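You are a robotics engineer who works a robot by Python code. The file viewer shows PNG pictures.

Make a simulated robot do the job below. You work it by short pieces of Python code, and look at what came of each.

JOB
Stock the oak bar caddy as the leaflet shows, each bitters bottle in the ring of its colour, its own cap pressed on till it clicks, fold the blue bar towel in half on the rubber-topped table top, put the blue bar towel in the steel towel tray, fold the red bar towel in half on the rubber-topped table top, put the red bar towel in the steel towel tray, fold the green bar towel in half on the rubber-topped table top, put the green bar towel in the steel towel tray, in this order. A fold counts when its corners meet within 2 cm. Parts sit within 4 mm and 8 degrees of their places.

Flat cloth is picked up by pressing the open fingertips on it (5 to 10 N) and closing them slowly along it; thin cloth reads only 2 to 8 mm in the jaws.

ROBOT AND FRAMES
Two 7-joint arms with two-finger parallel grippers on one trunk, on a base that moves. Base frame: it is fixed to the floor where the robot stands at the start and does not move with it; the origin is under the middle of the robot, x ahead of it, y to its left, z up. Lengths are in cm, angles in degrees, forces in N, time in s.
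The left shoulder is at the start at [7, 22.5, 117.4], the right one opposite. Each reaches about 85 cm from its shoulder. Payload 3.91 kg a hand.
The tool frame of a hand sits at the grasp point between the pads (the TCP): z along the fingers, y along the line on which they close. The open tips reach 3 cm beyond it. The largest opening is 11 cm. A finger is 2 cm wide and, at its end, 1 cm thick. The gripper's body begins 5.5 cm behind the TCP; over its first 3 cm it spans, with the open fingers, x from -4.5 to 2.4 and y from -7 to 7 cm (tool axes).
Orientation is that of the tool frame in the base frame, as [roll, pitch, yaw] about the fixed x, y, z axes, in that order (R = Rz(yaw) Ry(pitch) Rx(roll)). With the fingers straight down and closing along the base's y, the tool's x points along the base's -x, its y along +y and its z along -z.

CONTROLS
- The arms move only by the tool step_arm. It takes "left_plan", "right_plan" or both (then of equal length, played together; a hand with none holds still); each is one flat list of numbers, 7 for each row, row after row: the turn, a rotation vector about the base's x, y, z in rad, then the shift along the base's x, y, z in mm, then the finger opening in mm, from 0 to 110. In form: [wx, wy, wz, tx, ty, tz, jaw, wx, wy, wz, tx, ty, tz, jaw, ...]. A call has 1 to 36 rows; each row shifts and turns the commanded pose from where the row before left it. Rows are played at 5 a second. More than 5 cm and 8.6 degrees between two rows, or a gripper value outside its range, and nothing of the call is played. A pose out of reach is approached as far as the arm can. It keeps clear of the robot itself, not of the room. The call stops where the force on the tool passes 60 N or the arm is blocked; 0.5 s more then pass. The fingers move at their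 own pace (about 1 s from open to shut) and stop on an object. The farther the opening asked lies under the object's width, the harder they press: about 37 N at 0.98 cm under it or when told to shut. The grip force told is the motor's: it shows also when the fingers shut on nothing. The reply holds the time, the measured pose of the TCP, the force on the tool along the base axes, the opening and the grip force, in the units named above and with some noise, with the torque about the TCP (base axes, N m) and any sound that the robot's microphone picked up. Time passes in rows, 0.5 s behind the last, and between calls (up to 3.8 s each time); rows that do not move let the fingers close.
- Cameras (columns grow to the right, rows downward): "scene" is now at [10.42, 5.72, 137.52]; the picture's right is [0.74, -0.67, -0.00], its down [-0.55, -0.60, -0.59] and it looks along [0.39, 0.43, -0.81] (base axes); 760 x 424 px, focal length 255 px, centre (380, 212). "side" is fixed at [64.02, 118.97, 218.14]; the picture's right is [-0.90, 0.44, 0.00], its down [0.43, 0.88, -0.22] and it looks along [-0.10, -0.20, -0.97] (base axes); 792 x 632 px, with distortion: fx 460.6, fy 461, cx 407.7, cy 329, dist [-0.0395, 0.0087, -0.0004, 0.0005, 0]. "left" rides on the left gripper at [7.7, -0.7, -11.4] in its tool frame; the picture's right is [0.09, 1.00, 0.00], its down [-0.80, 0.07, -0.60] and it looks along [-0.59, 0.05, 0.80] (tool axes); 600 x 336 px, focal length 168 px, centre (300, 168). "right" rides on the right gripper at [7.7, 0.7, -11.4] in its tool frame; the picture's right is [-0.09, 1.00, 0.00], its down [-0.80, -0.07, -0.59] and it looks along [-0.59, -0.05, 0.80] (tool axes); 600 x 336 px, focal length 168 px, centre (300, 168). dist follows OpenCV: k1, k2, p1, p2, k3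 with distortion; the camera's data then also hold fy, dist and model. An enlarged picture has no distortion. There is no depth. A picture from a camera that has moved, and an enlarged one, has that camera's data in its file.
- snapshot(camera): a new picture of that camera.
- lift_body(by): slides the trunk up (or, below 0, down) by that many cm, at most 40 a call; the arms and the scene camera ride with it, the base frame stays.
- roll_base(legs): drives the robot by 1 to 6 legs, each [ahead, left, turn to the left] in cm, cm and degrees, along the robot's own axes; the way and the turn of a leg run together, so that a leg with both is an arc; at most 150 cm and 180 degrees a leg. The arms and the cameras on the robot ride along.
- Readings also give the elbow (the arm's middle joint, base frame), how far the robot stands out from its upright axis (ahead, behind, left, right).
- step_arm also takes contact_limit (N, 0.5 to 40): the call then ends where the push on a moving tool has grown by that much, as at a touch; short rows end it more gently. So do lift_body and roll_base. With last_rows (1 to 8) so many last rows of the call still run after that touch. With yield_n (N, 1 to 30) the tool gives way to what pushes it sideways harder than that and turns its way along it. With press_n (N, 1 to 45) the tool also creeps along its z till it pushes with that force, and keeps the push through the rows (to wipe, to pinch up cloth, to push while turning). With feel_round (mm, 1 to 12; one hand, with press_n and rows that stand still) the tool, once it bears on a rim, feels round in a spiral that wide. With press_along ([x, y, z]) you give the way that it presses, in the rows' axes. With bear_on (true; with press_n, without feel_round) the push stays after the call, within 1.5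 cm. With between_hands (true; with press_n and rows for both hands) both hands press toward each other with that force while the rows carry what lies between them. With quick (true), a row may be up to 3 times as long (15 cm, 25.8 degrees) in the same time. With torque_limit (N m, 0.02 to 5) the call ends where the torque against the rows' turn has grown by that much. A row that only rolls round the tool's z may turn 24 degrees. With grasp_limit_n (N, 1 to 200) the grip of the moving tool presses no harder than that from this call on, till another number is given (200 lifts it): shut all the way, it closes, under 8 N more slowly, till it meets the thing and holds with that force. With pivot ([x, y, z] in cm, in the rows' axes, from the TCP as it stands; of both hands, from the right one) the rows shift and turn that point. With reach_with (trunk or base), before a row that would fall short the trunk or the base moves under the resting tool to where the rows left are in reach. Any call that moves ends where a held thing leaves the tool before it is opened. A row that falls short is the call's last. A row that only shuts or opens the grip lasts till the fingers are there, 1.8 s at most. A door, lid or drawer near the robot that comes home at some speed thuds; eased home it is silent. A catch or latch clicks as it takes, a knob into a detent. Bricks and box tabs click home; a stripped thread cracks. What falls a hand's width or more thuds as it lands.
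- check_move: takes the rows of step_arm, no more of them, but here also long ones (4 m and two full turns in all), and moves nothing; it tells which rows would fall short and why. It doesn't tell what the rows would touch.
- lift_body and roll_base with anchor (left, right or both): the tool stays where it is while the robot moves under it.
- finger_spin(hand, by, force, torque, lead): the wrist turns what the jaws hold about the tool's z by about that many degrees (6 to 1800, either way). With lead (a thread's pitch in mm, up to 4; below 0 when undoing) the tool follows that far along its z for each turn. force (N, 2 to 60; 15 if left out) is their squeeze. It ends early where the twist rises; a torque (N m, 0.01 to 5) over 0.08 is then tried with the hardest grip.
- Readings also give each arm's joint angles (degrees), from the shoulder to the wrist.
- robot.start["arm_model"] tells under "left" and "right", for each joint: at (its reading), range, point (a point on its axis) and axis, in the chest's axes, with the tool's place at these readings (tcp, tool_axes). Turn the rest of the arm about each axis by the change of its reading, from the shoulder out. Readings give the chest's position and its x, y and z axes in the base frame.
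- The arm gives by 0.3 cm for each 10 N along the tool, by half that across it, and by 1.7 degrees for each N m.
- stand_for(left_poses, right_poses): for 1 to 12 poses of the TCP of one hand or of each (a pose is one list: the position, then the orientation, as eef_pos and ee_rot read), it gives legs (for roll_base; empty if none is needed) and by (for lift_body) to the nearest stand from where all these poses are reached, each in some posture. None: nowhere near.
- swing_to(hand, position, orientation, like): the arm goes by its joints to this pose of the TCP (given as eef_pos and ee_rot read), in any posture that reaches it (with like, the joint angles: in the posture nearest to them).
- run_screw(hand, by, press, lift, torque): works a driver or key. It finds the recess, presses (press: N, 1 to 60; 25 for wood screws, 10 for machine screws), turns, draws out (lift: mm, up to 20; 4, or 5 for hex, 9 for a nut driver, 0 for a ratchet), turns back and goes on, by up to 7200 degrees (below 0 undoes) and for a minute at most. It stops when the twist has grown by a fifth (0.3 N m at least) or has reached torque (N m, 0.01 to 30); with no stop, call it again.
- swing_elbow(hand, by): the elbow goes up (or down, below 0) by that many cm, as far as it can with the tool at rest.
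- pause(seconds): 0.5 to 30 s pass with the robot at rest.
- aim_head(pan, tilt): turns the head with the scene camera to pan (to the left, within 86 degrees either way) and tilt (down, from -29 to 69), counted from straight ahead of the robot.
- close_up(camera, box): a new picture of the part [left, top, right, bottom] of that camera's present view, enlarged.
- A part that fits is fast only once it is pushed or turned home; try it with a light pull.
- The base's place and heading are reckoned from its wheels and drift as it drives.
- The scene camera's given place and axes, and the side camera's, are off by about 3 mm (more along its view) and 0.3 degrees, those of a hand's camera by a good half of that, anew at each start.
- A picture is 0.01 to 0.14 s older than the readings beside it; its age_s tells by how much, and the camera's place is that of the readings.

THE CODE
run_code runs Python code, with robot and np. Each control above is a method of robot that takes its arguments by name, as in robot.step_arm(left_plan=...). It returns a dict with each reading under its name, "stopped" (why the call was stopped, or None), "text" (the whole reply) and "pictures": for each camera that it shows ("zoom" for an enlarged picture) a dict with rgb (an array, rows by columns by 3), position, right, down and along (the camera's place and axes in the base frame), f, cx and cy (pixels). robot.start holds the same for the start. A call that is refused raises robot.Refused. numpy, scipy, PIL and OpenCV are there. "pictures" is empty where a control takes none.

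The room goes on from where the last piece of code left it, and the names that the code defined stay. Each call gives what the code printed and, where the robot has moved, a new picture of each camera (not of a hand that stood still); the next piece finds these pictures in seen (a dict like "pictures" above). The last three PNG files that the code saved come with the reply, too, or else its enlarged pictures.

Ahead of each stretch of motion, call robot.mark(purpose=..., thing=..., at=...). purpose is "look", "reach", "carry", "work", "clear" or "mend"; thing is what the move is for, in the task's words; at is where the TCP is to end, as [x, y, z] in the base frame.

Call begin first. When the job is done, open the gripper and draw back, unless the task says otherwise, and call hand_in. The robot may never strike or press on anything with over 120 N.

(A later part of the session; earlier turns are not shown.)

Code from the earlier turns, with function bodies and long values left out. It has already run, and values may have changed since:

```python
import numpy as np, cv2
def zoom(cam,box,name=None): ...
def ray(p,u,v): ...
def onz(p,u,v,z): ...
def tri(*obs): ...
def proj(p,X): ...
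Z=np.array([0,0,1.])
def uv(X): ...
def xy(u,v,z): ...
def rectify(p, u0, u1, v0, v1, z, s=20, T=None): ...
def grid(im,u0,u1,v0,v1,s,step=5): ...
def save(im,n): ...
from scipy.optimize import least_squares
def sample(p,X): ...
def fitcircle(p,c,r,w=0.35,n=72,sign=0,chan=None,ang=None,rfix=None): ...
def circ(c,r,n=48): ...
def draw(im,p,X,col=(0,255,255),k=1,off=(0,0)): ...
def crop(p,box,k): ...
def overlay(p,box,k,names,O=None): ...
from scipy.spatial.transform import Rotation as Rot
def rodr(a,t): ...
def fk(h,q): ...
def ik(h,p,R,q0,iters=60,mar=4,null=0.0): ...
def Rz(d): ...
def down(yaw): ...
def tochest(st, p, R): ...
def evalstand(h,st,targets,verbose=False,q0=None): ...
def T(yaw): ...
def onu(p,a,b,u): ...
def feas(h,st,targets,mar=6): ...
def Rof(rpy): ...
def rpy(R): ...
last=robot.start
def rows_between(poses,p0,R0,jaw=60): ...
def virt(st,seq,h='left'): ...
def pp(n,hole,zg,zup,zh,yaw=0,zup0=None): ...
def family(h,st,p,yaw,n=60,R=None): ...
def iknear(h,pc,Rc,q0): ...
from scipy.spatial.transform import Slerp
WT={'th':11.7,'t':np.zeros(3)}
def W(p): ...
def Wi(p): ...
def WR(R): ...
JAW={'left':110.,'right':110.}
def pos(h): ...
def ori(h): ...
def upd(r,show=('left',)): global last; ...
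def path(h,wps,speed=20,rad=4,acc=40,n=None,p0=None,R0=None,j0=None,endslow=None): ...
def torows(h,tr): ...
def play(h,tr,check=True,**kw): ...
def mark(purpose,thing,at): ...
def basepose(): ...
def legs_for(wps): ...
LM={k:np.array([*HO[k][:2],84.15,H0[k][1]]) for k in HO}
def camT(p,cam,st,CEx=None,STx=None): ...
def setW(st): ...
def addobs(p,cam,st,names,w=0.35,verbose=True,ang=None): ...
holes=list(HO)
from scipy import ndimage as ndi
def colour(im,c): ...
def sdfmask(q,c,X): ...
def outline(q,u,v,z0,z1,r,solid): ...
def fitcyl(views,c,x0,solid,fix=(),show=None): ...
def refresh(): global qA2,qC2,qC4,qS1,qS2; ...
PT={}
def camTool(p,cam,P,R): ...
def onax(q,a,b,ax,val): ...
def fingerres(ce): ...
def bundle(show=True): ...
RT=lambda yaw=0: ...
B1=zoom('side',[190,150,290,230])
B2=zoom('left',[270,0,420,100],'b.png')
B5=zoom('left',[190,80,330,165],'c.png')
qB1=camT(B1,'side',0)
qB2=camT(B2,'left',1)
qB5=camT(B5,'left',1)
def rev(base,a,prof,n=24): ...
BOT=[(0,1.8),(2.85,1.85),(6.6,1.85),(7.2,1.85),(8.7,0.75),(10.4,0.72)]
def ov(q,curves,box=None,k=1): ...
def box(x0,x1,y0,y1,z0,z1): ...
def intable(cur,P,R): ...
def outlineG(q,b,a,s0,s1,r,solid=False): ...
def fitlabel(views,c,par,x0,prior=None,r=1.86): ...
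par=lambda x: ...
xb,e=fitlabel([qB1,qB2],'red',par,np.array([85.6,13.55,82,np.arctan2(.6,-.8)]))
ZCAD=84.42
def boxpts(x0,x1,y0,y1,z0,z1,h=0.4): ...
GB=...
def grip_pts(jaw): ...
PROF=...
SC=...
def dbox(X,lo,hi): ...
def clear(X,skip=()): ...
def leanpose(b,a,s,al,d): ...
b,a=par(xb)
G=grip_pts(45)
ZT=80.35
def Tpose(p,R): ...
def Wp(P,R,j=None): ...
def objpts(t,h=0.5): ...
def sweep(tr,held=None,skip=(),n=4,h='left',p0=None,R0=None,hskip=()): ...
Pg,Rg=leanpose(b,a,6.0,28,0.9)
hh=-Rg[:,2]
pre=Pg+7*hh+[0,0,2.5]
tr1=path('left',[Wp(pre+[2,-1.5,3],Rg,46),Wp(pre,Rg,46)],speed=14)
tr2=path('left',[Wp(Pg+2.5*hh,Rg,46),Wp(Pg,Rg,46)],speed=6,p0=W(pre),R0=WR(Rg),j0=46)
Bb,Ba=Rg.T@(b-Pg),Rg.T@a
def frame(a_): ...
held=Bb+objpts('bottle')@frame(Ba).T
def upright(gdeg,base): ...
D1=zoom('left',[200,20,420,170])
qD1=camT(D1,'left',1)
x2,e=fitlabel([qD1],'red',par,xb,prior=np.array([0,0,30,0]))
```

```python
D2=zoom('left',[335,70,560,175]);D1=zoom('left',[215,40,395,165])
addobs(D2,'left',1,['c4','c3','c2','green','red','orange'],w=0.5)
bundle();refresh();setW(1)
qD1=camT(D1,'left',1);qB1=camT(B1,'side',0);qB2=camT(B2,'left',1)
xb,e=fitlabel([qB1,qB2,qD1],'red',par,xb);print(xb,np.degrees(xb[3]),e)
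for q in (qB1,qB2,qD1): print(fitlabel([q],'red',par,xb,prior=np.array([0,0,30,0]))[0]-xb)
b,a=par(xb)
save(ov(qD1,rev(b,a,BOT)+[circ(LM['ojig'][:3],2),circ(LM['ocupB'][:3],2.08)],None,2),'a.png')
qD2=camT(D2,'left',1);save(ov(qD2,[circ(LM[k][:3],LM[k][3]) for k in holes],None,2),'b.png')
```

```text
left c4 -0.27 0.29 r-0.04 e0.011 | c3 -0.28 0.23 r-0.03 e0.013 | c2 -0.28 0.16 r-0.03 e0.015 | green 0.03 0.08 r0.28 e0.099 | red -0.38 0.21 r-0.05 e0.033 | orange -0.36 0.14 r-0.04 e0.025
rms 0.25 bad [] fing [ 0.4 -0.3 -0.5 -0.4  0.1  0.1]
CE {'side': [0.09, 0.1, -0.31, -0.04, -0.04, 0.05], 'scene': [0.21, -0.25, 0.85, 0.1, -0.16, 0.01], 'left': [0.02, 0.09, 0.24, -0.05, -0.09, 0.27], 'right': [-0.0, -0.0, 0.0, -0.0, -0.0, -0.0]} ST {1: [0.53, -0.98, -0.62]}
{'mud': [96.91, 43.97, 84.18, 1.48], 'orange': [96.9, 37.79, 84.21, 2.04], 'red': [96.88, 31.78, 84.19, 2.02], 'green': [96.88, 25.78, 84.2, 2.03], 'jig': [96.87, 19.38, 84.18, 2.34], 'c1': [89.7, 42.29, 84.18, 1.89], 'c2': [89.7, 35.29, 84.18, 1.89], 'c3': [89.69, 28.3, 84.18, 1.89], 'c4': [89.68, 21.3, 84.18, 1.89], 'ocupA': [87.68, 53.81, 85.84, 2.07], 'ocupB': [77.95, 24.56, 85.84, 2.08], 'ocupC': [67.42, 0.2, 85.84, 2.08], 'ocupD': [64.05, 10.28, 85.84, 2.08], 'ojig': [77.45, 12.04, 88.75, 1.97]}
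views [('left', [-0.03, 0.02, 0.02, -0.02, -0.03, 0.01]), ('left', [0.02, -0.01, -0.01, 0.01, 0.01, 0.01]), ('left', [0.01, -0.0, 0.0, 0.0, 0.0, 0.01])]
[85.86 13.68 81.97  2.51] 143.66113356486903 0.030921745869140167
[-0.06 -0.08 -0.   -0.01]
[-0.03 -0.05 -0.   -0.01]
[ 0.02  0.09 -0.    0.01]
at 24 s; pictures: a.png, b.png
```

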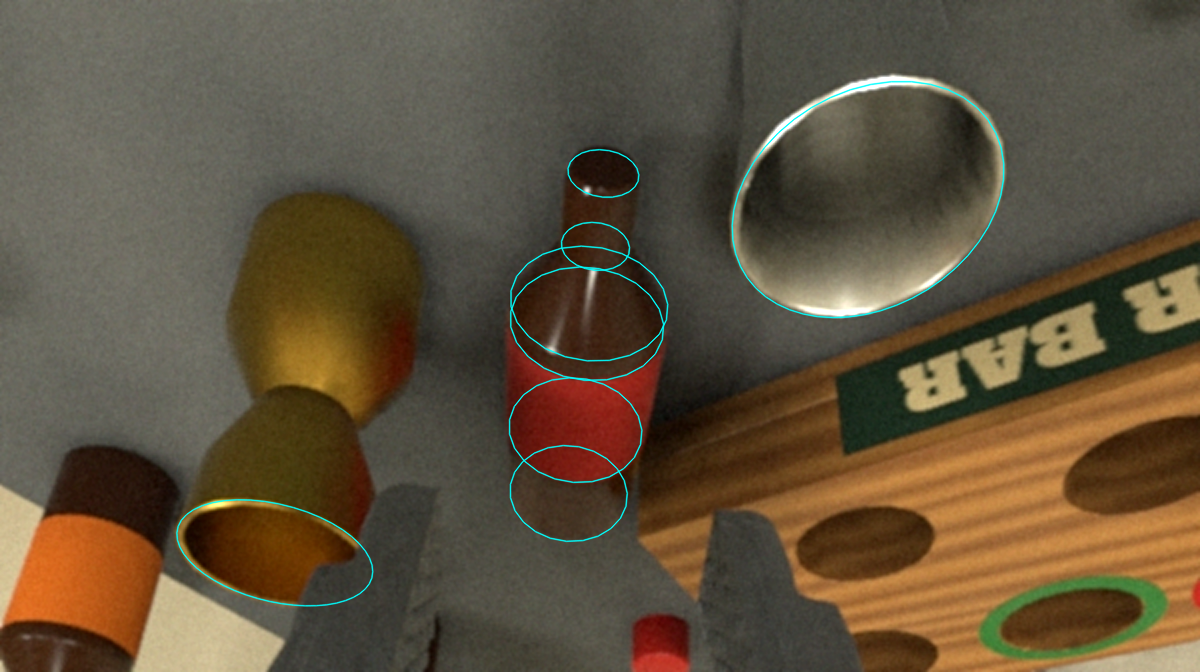

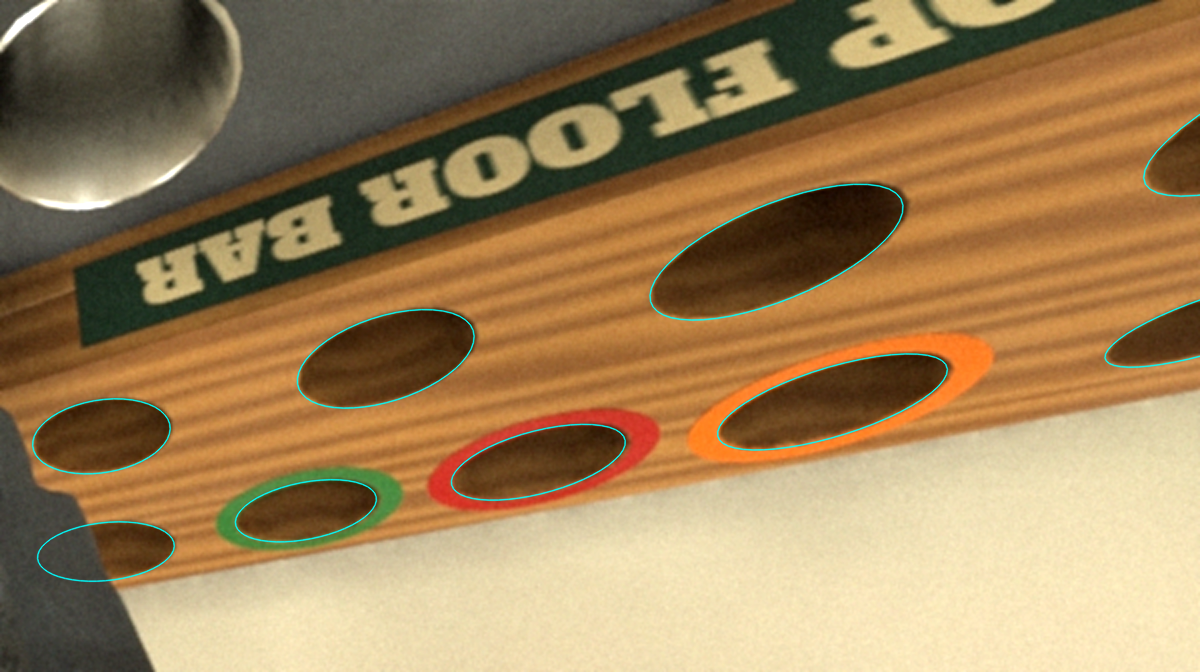

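```python
ZT=80.1;ZCAD=84.18
def refit_parts():
    global qB5
    refresh();qB5=camT(B5,'left',1);qB1=camT(B1,'side',0)
    for k,vs in (('green',[qS1,qC4,qA2,qB5]),('orange',[qS1,qC4,qA2])):
        x,e=fitcyl(vs,k,np.r_[PT[k],ZT+2.8,ZT+6.55,1.84],False,fix=(2,3,4));PT[k]=x[:2]
    for k,c,vs in (('capR','red',[qB5]),('capG','green',[qS2,qC4]),('capO','orange',[qS2,qC4])):
        x,e=fitcyl(vs,c,np.r_[PT[k],ZT,ZT+2.0,1.19],True,fix=(2,3,4));PT[k]=x[:2]
    PT['mud']=(tri((qS2,305,69),(qC4,423,386))[0][:2]+onz(qS2,371,236,ZT)[:2])/2
    for k in ('jig','cupA','cupB','cupC','cupD'): PT[k]=LM['o'+k][:2].copy()
    for k in SC:
        if k in PT and SC[k][1][2]<80.6: SC[k][1][:]=[*PT[k],ZT]
    print({k:v.round(2).tolist() for k,v in PT.items()})
refit_parts()
Pg,Rg=leanpose(b,a,6.0,28,0.95);hh=-Rg[:,2]
tr=path('left',[Wp(Pg+2.5*hh,Rg,46),Wp(Pg,Rg,46)],speed=7,acc=15);print(sweep(tr))
def hold(tr,jaw,n=1): return tr+[(tr[-1][0],tr[-1][1],jaw)]*n
mark('mend','red bitters bottle',W(Pg))
play('left',hold(hold(tr,46),20),grasp_limit_n=25)
```

```text
{'red': [91.22, 10.25], 'green': [91.93, 0.84], 'orange': [79.85, -0.83], 'capR': [97.9, 10.59], 'capG': [68.6, 18.9], 'capO': [61.61, 16.76], 'mud': [57.6, -0.04], 'jig': [77.45, 12.04], 'cupA': [87.68, 53.81], 'cupB': [77.95, 24.56], 'cupC': [67.42, 0.2], 'cupD': [64.05, 10.28]}
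[(0.57, 'table', 9), (0.63, 'jig', 9), (1.25, 'cupB', 8), (1.99, 'caddy', 9)]
t=27.6 stopped=None
 left uvz [80.33 17.81 83.75] rpy [  0.1 -27.8 -36.5] F [-2.1 -0.2 -0.3] grip 3.67/21N q [  15   82 -125   84   43   12   60]
 > left joints allow a turn about the tool's z of: [230.0, -110.0]
at 28 s; pictures: scene, left, side
```

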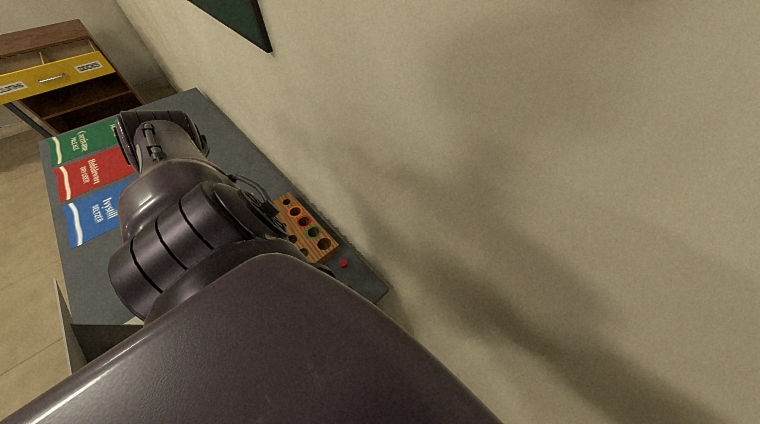

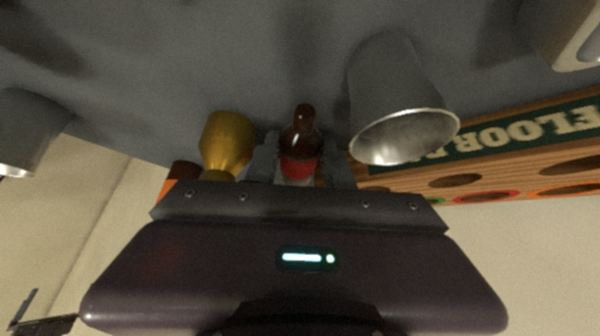

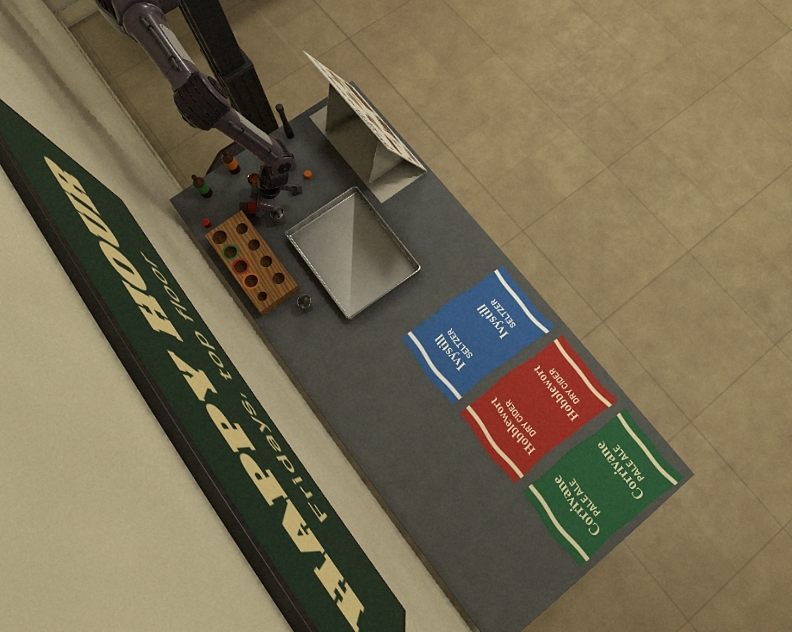

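```python
HW={'w':0}
_gp=grip_pts
def grip_pts(j): return _gp(max(j,HW['w']))
HW['w']=37
Pg,Rg=Tpose(pos('left'),ori('left'))
Bb,Ba=Rg.T@(b-Pg),Rg.T@a;print(Bb,Ba);Bb[1]=0;Ba[1]=0;Ba/=np.linalg.norm(Ba)
def upright(gdeg,base):
    g=Rz(gdeg)@np.array([1.,0,0]);n=np.cross(Ba,[0,1.,0]);n*=np.sign(-n[2]);n/=np.linalg.norm(n)
    R=np.array([Z,g,np.cross(Z,g)]).T@np.array([Ba,n,np.cross(Ba,n)]);return np.array(base)-R@Bb,R
held=Bb+objpts('bottle')@frame(Ba).T
Ph,Rh=upright(215,[*LM['red'][:2],ZCAD+1.5])
tr=path('left',[Wp(Pg+[0,0,5]+1.2*hh,Rg),Wp(Pg+[0,0,10]+1.5*hh,Rg),Wp(Ph+[-2,-3,5],Rh),Wp(Ph,Rh)],speed=15,acc=20)
print(len(tr),sweep(tr,held,n=6))
mark('mend','red bitters bottle',W(Ph))
play('left',tr)
```

```text
[-5.28 -0.04  4.79] [ 0.88 -0.   -0.47]
27 [(-0.02, 'held-caddy', 0), (0.23, 'held-table', 0), (0.73, 'table', 0), (0.82, 'jig', 3), (1.42, 'cupB', 0), (1.75, 'held-cupB', 2)]
t=33.5 stopped=None
 left uvz [95.42 30.78 92.57] rpy [   0.    62.1 -145. ] F [ 0.9 -0.8 -3.6] grip 3.67/22N q [   7   81 -105   86   67  -34  -75]
 > left joints allow a turn about the tool's z of: [100.0, -250.0]
at 33 s; pictures: scene, left, side
```

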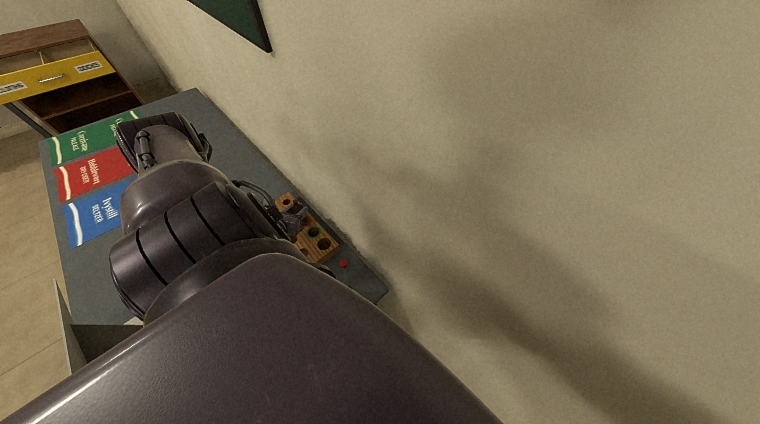

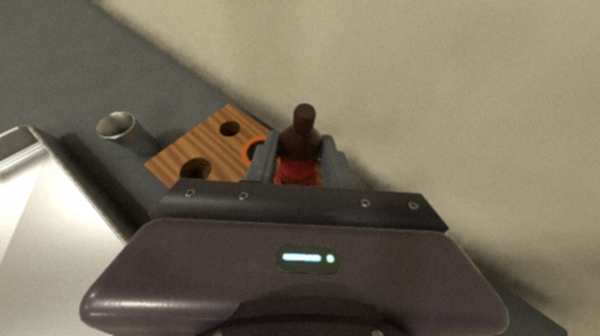

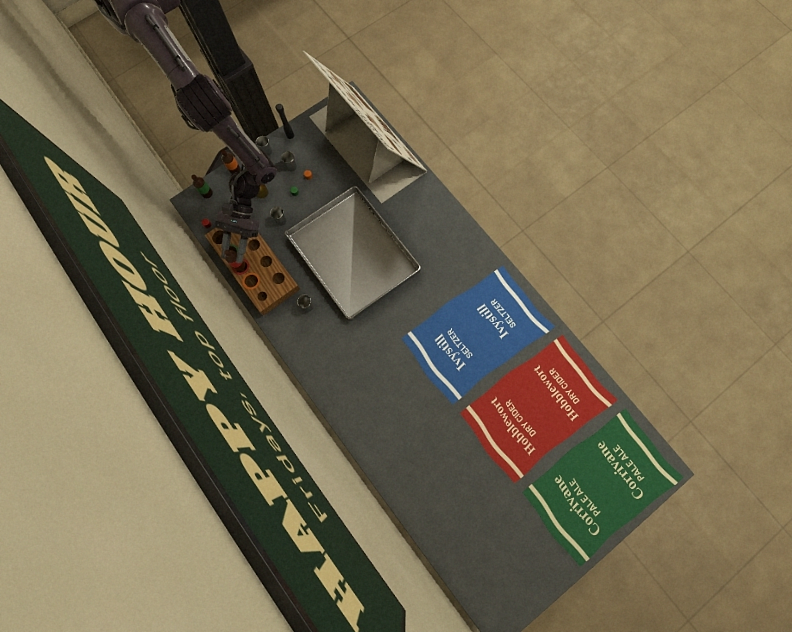

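```python
E1=zoom('side',[205,215,285,305]);E2=zoom('left',[150,90,360,200]);E3=zoom('scene',[275,190,345,260])
P,R=Tpose(pos('left'),ori('left'));bb,aa=P+R@Bb,R@Ba;print(bb-LM['red'][:3],aa)
hs=[circ(LM[k][:3],LM[k][3]) for k in holes]
qE1,qE2,qE3=camT(E1,'side',0),camT(E2,'left',1),camT(E3,'scene',1)
save(ov(qE1,rev(bb,aa,BOT)+hs,[150,80,600,520],2),'a.png');save(ov(qE2,rev(bb,aa,BOT)+hs,None,2),'b.png');save(ov(qE3,rev(bb,aa,BOT)+hs,[150,0,600,424],2),'c.png')
```

```text
[-0.01  0.01  1.47] [0. 0. 1.]
at 33 s; pictures: a.png, b.png, c.png
```

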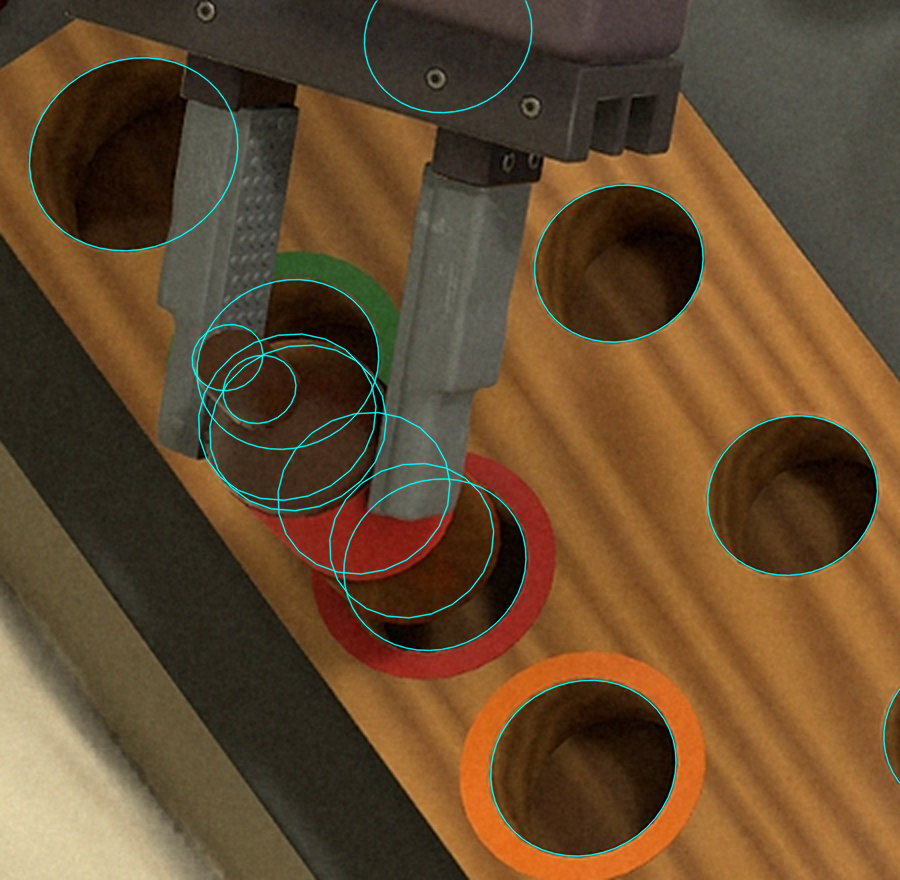

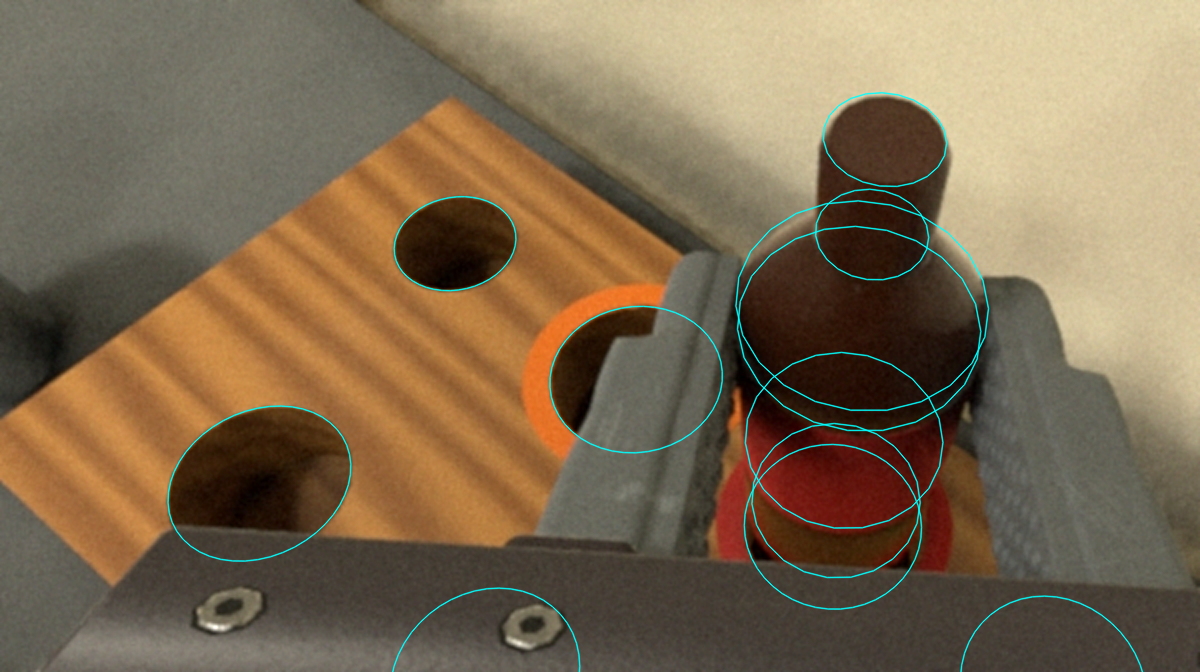

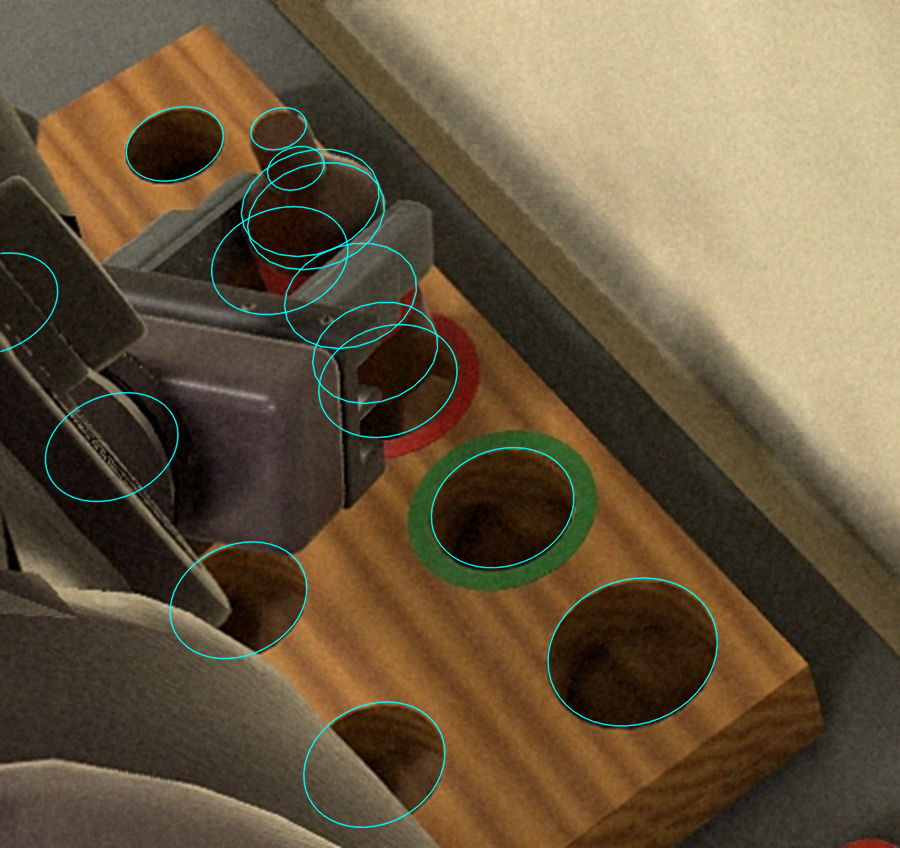

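```python
addobs(E2,'left',1,['mud','c1'],w=0.3)
Pi,_=upright(215,[*LM['red'][:2],80.8])
mark('mend','red bitters bottle',W(Pi))
play('left',path('left',[Wp(Pi,Rh)],speed=2.5,acc=10),contact_limit=7)
P,R=Tpose(pos('left'),ori('left'));print(P+R@Bb)
```

```text
left mud -0.00 -0.02 r-0.01 e0.011 | c1 -0.01 -0.03 r0.01 e0.010
t=36.0 stopped=stopped in row 10 (left hand): the force on the tool changed by as much as was asked; the commanded pose now lies on the row's line, as far along as the tool got
 left uvz [95.45 30.78 88.76] rpy [   0.1   62.1 -144.9] F [-0.8 -2.5 -1.8] grip 3.67/22N q [   5   74 -104   76   65  -35  -72]
 > left joints allow a turn about the tool's z of: [100.0, -250.0]
 > stopped in row 10 (left hand): the force on the tool changed by as much as was asked; the commanded pose now lies on the row's line, as far along as the tool got
[96.89 31.79 81.85]
at 36 s; pictures: scene, left, side
```

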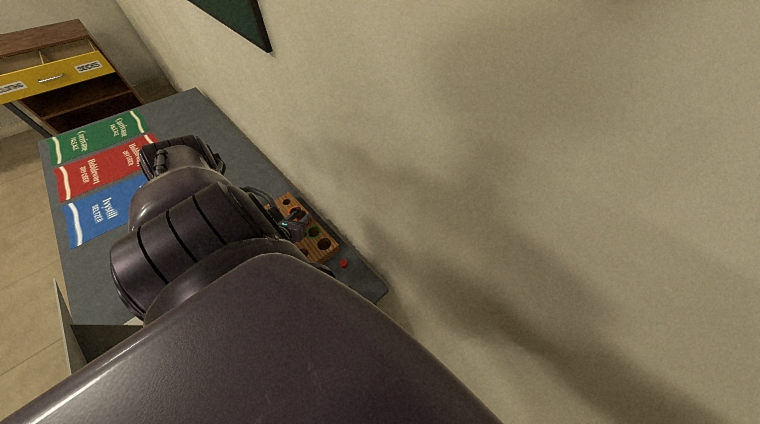

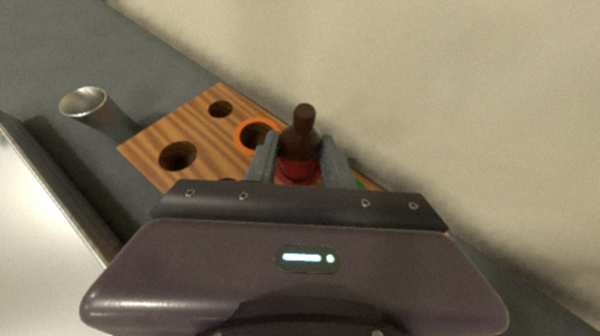

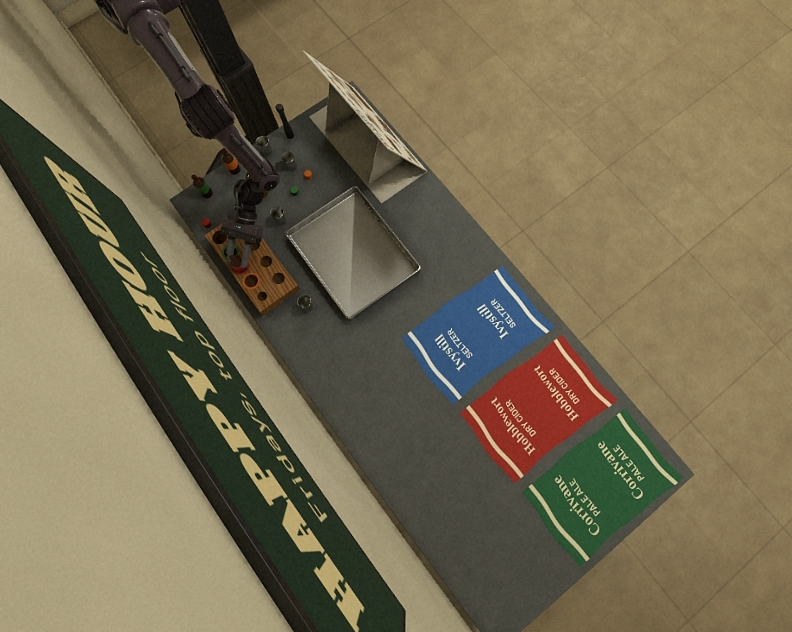

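```python
q=camT(E1,'side',0)
im=np.clip(crop(q,[330,160,690,620],3).astype(float)*2.2,0,255).astype(np.uint8)
for k in holes:
    for z,c in ((81.8,(0,255,255)),(81.2,(255,255,0))):
        draw(im,q,circ([*LM[k][:2],z],LM[k][3],24)[2:7],col=c,k=3,off=(330,160));draw(im,q,circ([*LM[k][:2],z],LM[k][3],48)[30:37],col=c,k=3,off=(330,160))
save(im,'a.png')
E4=zoom('side',[205,215,285,305]);P,R=Tpose(pos('left'),ori('left'))
save(ov(camT(E4,'side',0),rev(P+R@Bb,R@Ba,BOT[1:]),[200,180,500,480],3),'b.png')
```

```text
at 36 s; pictures: a.png, b.png
```

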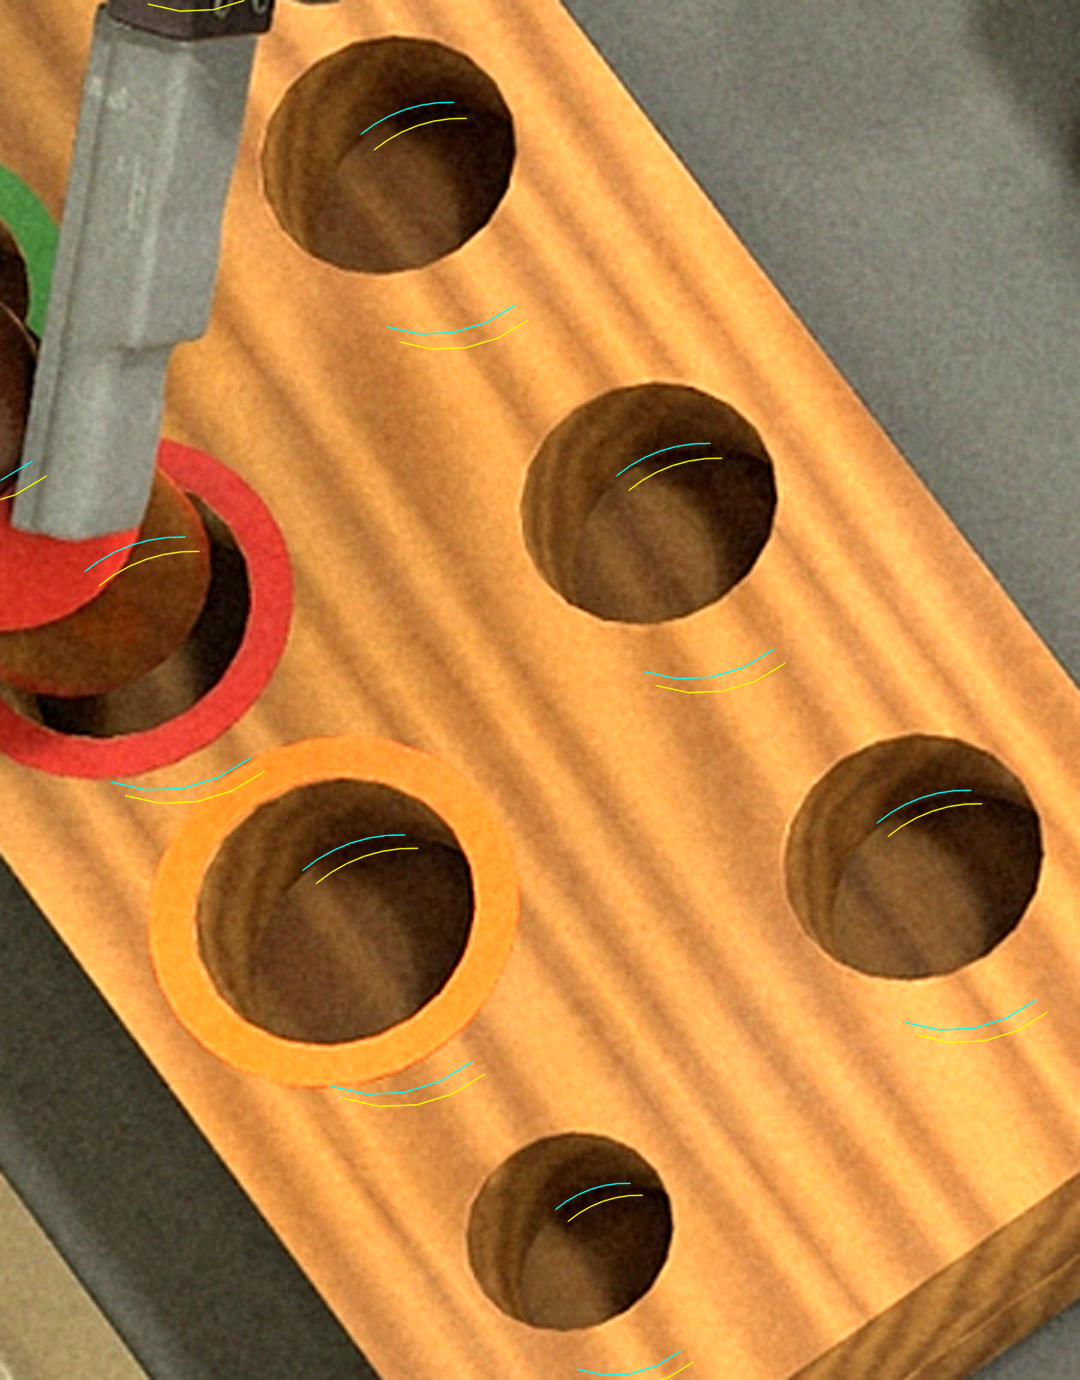

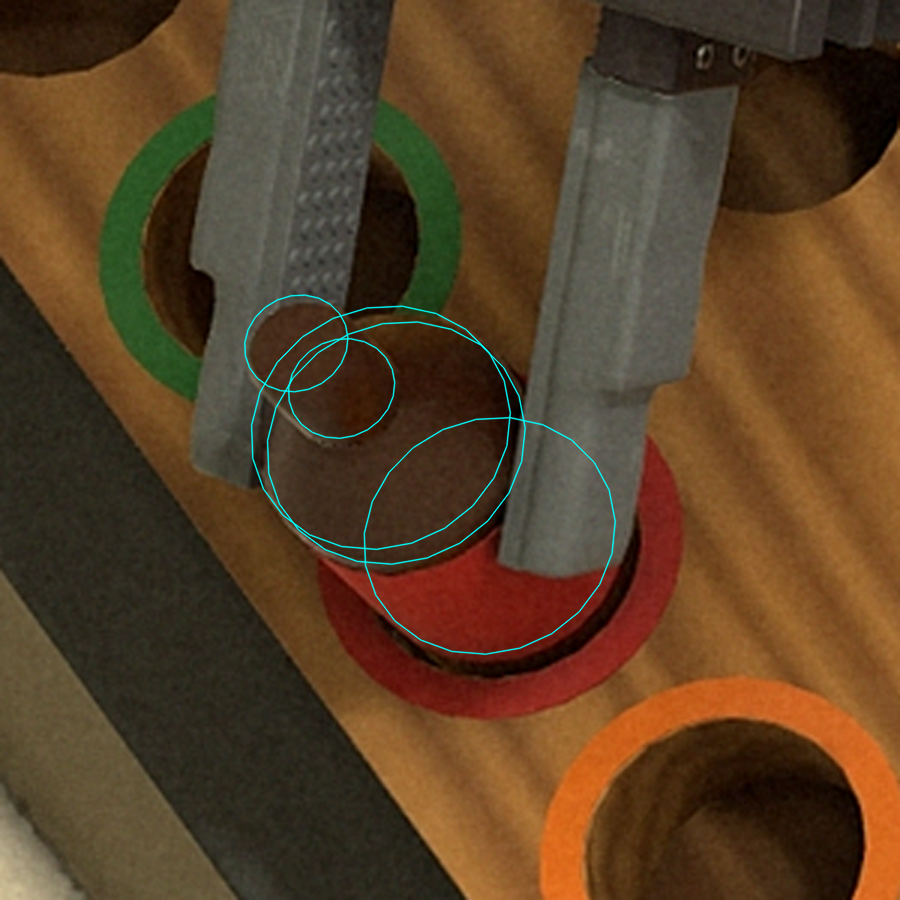

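```python
ZF=81.68
SC['red']=('bottle',np.r_[LM['red'][:2],ZF]);HW['w']=0
P,R=Tpose(pos('left'),ori('left'));hh=-R[:,2]
pre=np.r_[PT['green'],96]
trA=[Wp(P,R,50)]
trB=path('left',[Wp(P+4*hh+[0,0,3],R,52),Wp(P+6*hh+[0,-1,8],R,54),Wp(pre+[-1,4,5],down(0),56),Wp(pre,down(0),56)],speed=20,acc=25,j0=50)
print(len(trB),sweep(trA+trB,n=6))
mark('clear','red bitters bottle',W(P+6*hh+[0,-1,8]))
k=4
rows=trA+trB
play('left',rows)
```

```text
29 [(0.65, 'red', 0), (2.29, 'caddy', 0), (3.18, 'green', 29), (4.93, 'wall', 0), (5.91, 'cupB', 0), (6.37, 'table', 0)]
Traceback (most recent call last):
  File "code39", line 12, in <module>
    play('left',rows)
    ~~~~^^^^^^^^^^^^^
  File "code19", line 52, in play
    r=robot.step_arm(**{h+'_plan':rows},**kw);JAW[h]=tr[-1][2]
Refused: row 26 steps farther than a row can; nothing moved
at 36 s; pictures: scene, side
```

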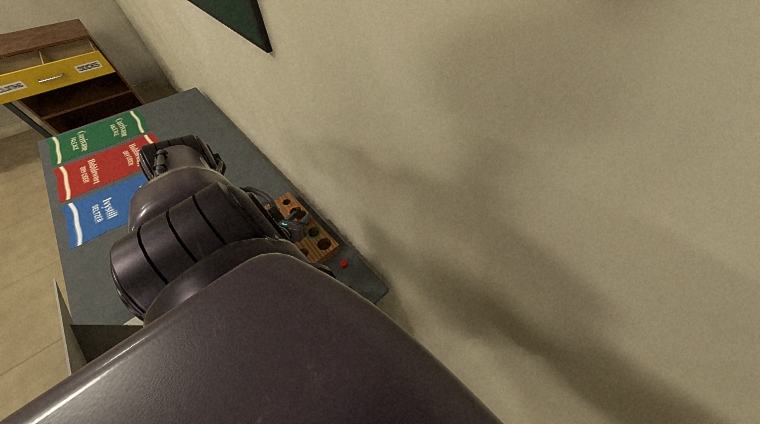

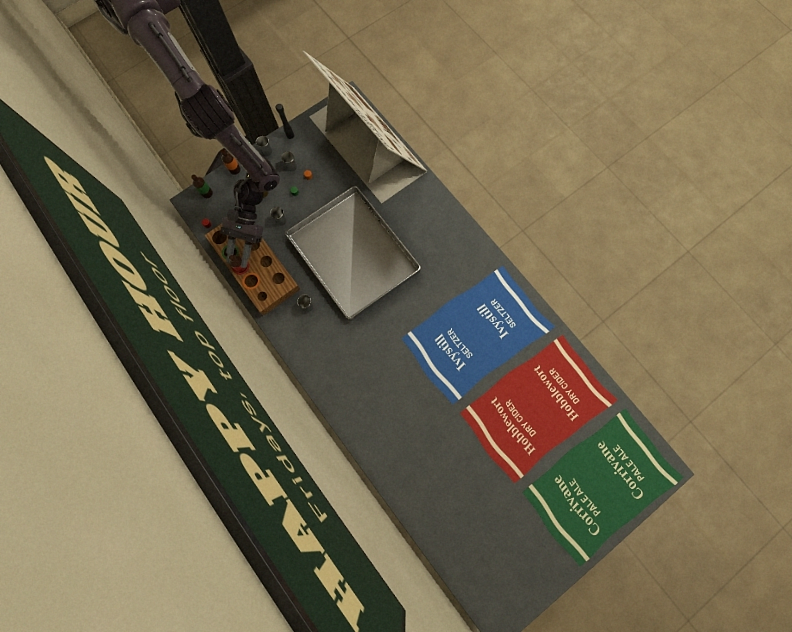

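```python
def subdiv(h,tr):
    out=[];p0,R0,j0=pos(h),ori(h),JAW[h]
    for p,R,j in tr:
        n=int(np.ceil(max(np.linalg.norm(p-p0)/4.9,np.degrees(Rot.from_matrix(R@R0.T).magnitude())/8.45,1e-6)))
        sl=Slerp([0,1],Rot.from_matrix([R0,R]))
        for i in range(1,n+1): out.append((p0+(p-p0)*i/n,sl(i/n).as_matrix(),j))
        p0,R0=p,R
    return out
_play=play
def play(h,tr,**kw): return _play(h,subdiv(h,tr),**kw)
out=P+5*hh+[0,0,5.5]
mark('clear','red bitters bottle',W(out))
play('left',[Wp(P,R,50)]+path('left',[Wp(P+3*hh+[0,0,2],R,52),Wp(out,R,52)],speed=20,acc=30,j0=50))
tr=path('left',[Wp(pre+[-1,4,5.5],down(0),56),Wp(pre,down(0),56)],speed=21,acc=30);print(len(tr),sweep(tr,n=6))
mark('reach','green bitters bottle',W(np.r_[PT['green'],87.7]))
play('left',tr)
```

```text
t=38.1 stopped=None
 left uvz [91.81 28.16 96.63] rpy [  -0.2   62.5 -145.2] F [-1.4 -0.4 -1.7] grip 5.28/0N q [   1   86 -106   97   78  -35  -84]
 > left joints allow a turn about the tool's z of: [90.0, -250.0]
26 [(3.18, 'green', 25), (4.59, 'red', 0), (7.59, 'wall', 18), (10.05, 'caddy', 5), (10.64, 'orange', 25), (10.86, 'cupB', 0)]
t=43.9 stopped=None
 left uvz [91.92  0.77 96.06] rpy [-0.  -0.1  0.1] F [-2.   1.6 -2.3] grip 5.59/0N q [  66   91 -117  133  -48  -32  120]
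 > left joints allow a turn about the tool's z of: [290.0, -50.0]
at 44 s; pictures: scene, left, side
```

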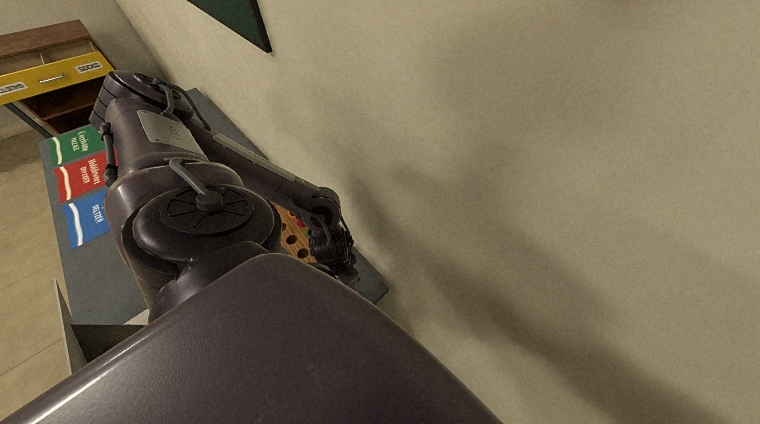

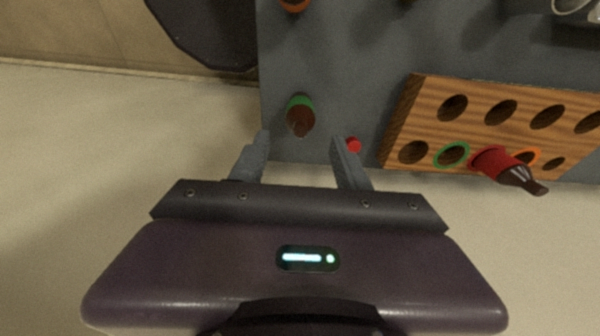

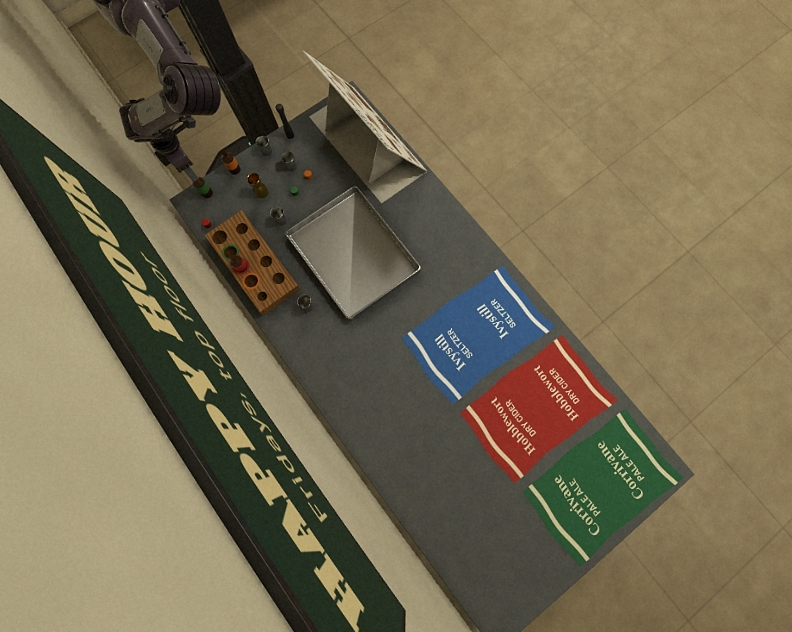

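```python
def zoomat(cam,X,half,st=1,name=None):
    p=camT(seen[cam] if cam in seen and False else robot.snapshot(camera=cam)['pictures'][cam],cam,st);c=proj(p,X)
    Hh,Ww=p['rgb'].shape[:2];hw=half*Ww/Hh
    l=float(np.clip(c[0]-hw,0,Ww-2*hw));t=float(np.clip(c[1]-half,0,Hh-2*half))
    z=zoom(cam,[int(l),int(t),int(l+2*hw),int(t+2*half)],name);return z,camT(z,cam,st)
def locate_bottle(k,z0=None):
    z0=z0 or ZT
    z,q=zoomat('left',[*PT[k],z0+5],35)
    x,e=fitcyl([q],k,np.r_[PT[k],z0+2.8,z0+6.55,1.84],False,fix=(2,3,4));print(k,'seen at',x[:2],'shift',x[:2]-PT[k],'err',round(e,3))
    return x[:2],e,q
p2,e,q=locate_bottle('green')
assert np.linalg.norm(p2-PT['green'])<0.3 and e<0.06
def grasp(name,thing,p,zg,jaw,close,speed=12,force=25,R=None):
    R=down(0) if R is None else R
    Pg=np.r_[p,zg];tr=path('left',[Wp(Pg+[0,0,3],R,jaw),Wp(Pg,R,jaw)],speed=speed,acc=25)
    print('clear',sweep(tr,skip=(name,),n=3))
    mark('reach',thing,W(Pg));play('left',hold(hold(tr,jaw),close),grasp_limit_n=force)
    P,Rr=Tpose(pos('left'),ori('left'));t,b=SC.pop(name);HW['w']=last['left_grip_width']*10
    Bb=Rr.T@(np.r_[p,b[2]]-P);print('in hand',Bb);Bb[1]=0
    return dict(name=name,thing=thing,t=t,Bb=Bb,pts=Bb+objpts(t)*[1,1,-1])
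def carry(Hd,hole,via=(),zup=None,hover=1.2,speed=20):
    P,R=Tpose(pos('left'),ori('left'));R=down(0);Ph=np.r_[LM[hole][:2],ZCAD+hover]-R@Hd['Bb'];zup=zup or Ph[2]+2
    w=[Wp(np.r_[P[:2],zup],R)] if not via else [Wp(np.array(x,float),R) for x in via]
    tr=path('left',w+[Wp(np.r_[Ph[:2],zup],R),Wp(Ph,R)],speed=speed,acc=25,rad=3)
    cl=sweep(tr,Hd['pts'],n=4,hskip=('table',));print(len(tr),'clear',cl);assert cl[0][0]>0.3
    mark('carry',Hd['thing'],W(Ph-[0,0,ZCAD+hover-ZF]));play('left',tr)
def checkheld(Hd,prof,hole):
    P,R=Tpose(pos('left'),ori('left'));bb=P+R@Hd['Bb'];print('foot off',bb-LM[hole][:3])
    hs=[circ(LM[k][:3],LM[k][3]) for k in holes]
    z,q=zoomat('left',LM[hole][:3]+[-3,0,0],45);z2,q2=zoomat('side',LM[hole][:3]+[0,0,2],30,0)
    save(np.hstack([ov(q,rev(bb,-R[:,2],prof)+hs,[100,0,500,336],2),cv2.resize(ov(q2,rev(bb,-R[:,2],prof)+hs),None,fx=672/632,fy=672/632)]),'a.png');return z
Hd=grasp('green','green bitters bottle',(p2+PT['green'])/2,88.0,50,20)
carry(Hd,'green')
z=checkheld(Hd,BOT[:3],'green')
```

```text
green seen at [91.92  0.8 ] shift [-0.01 -0.04] err 0.029
clear [(4.9, 'table', 5), (7.28, 'capR', 5), (7.68, 'orange', 5)]
t=46.7 stopped=None
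 left uvz [91.97  0.8  87.97] rpy [ 0.3 -0.3  0.2] F [-1.3  2.   2. ] grip 3.70/21N q [  57   78 -121  120  -31  -33  116]
 > left joints allow a turn about the tool's z of: [290.0, -50.0]
in hand [ 0.08 -0.03  7.87]
13 clear [(1.2, 'held-caddy', 12), (1.75, 'red', 12), (2.3, 'held-red', 11), (3.54, 'wall', 11)]
t=49.8 stopped=None
 left uvz [96.88 25.92 93.23] rpy [-0.2  0.3 -0.3] F [-1.3  0.9 -3. ] grip 3.70/21N q [  66   97 -111   93  -45    1   86]
 > left joints allow a turn about the tool's z of: [260.0, -90.0]
foot off [-0.12  0.11  1.17]
at 50 s; pictures: scene, left, side, a.png
```

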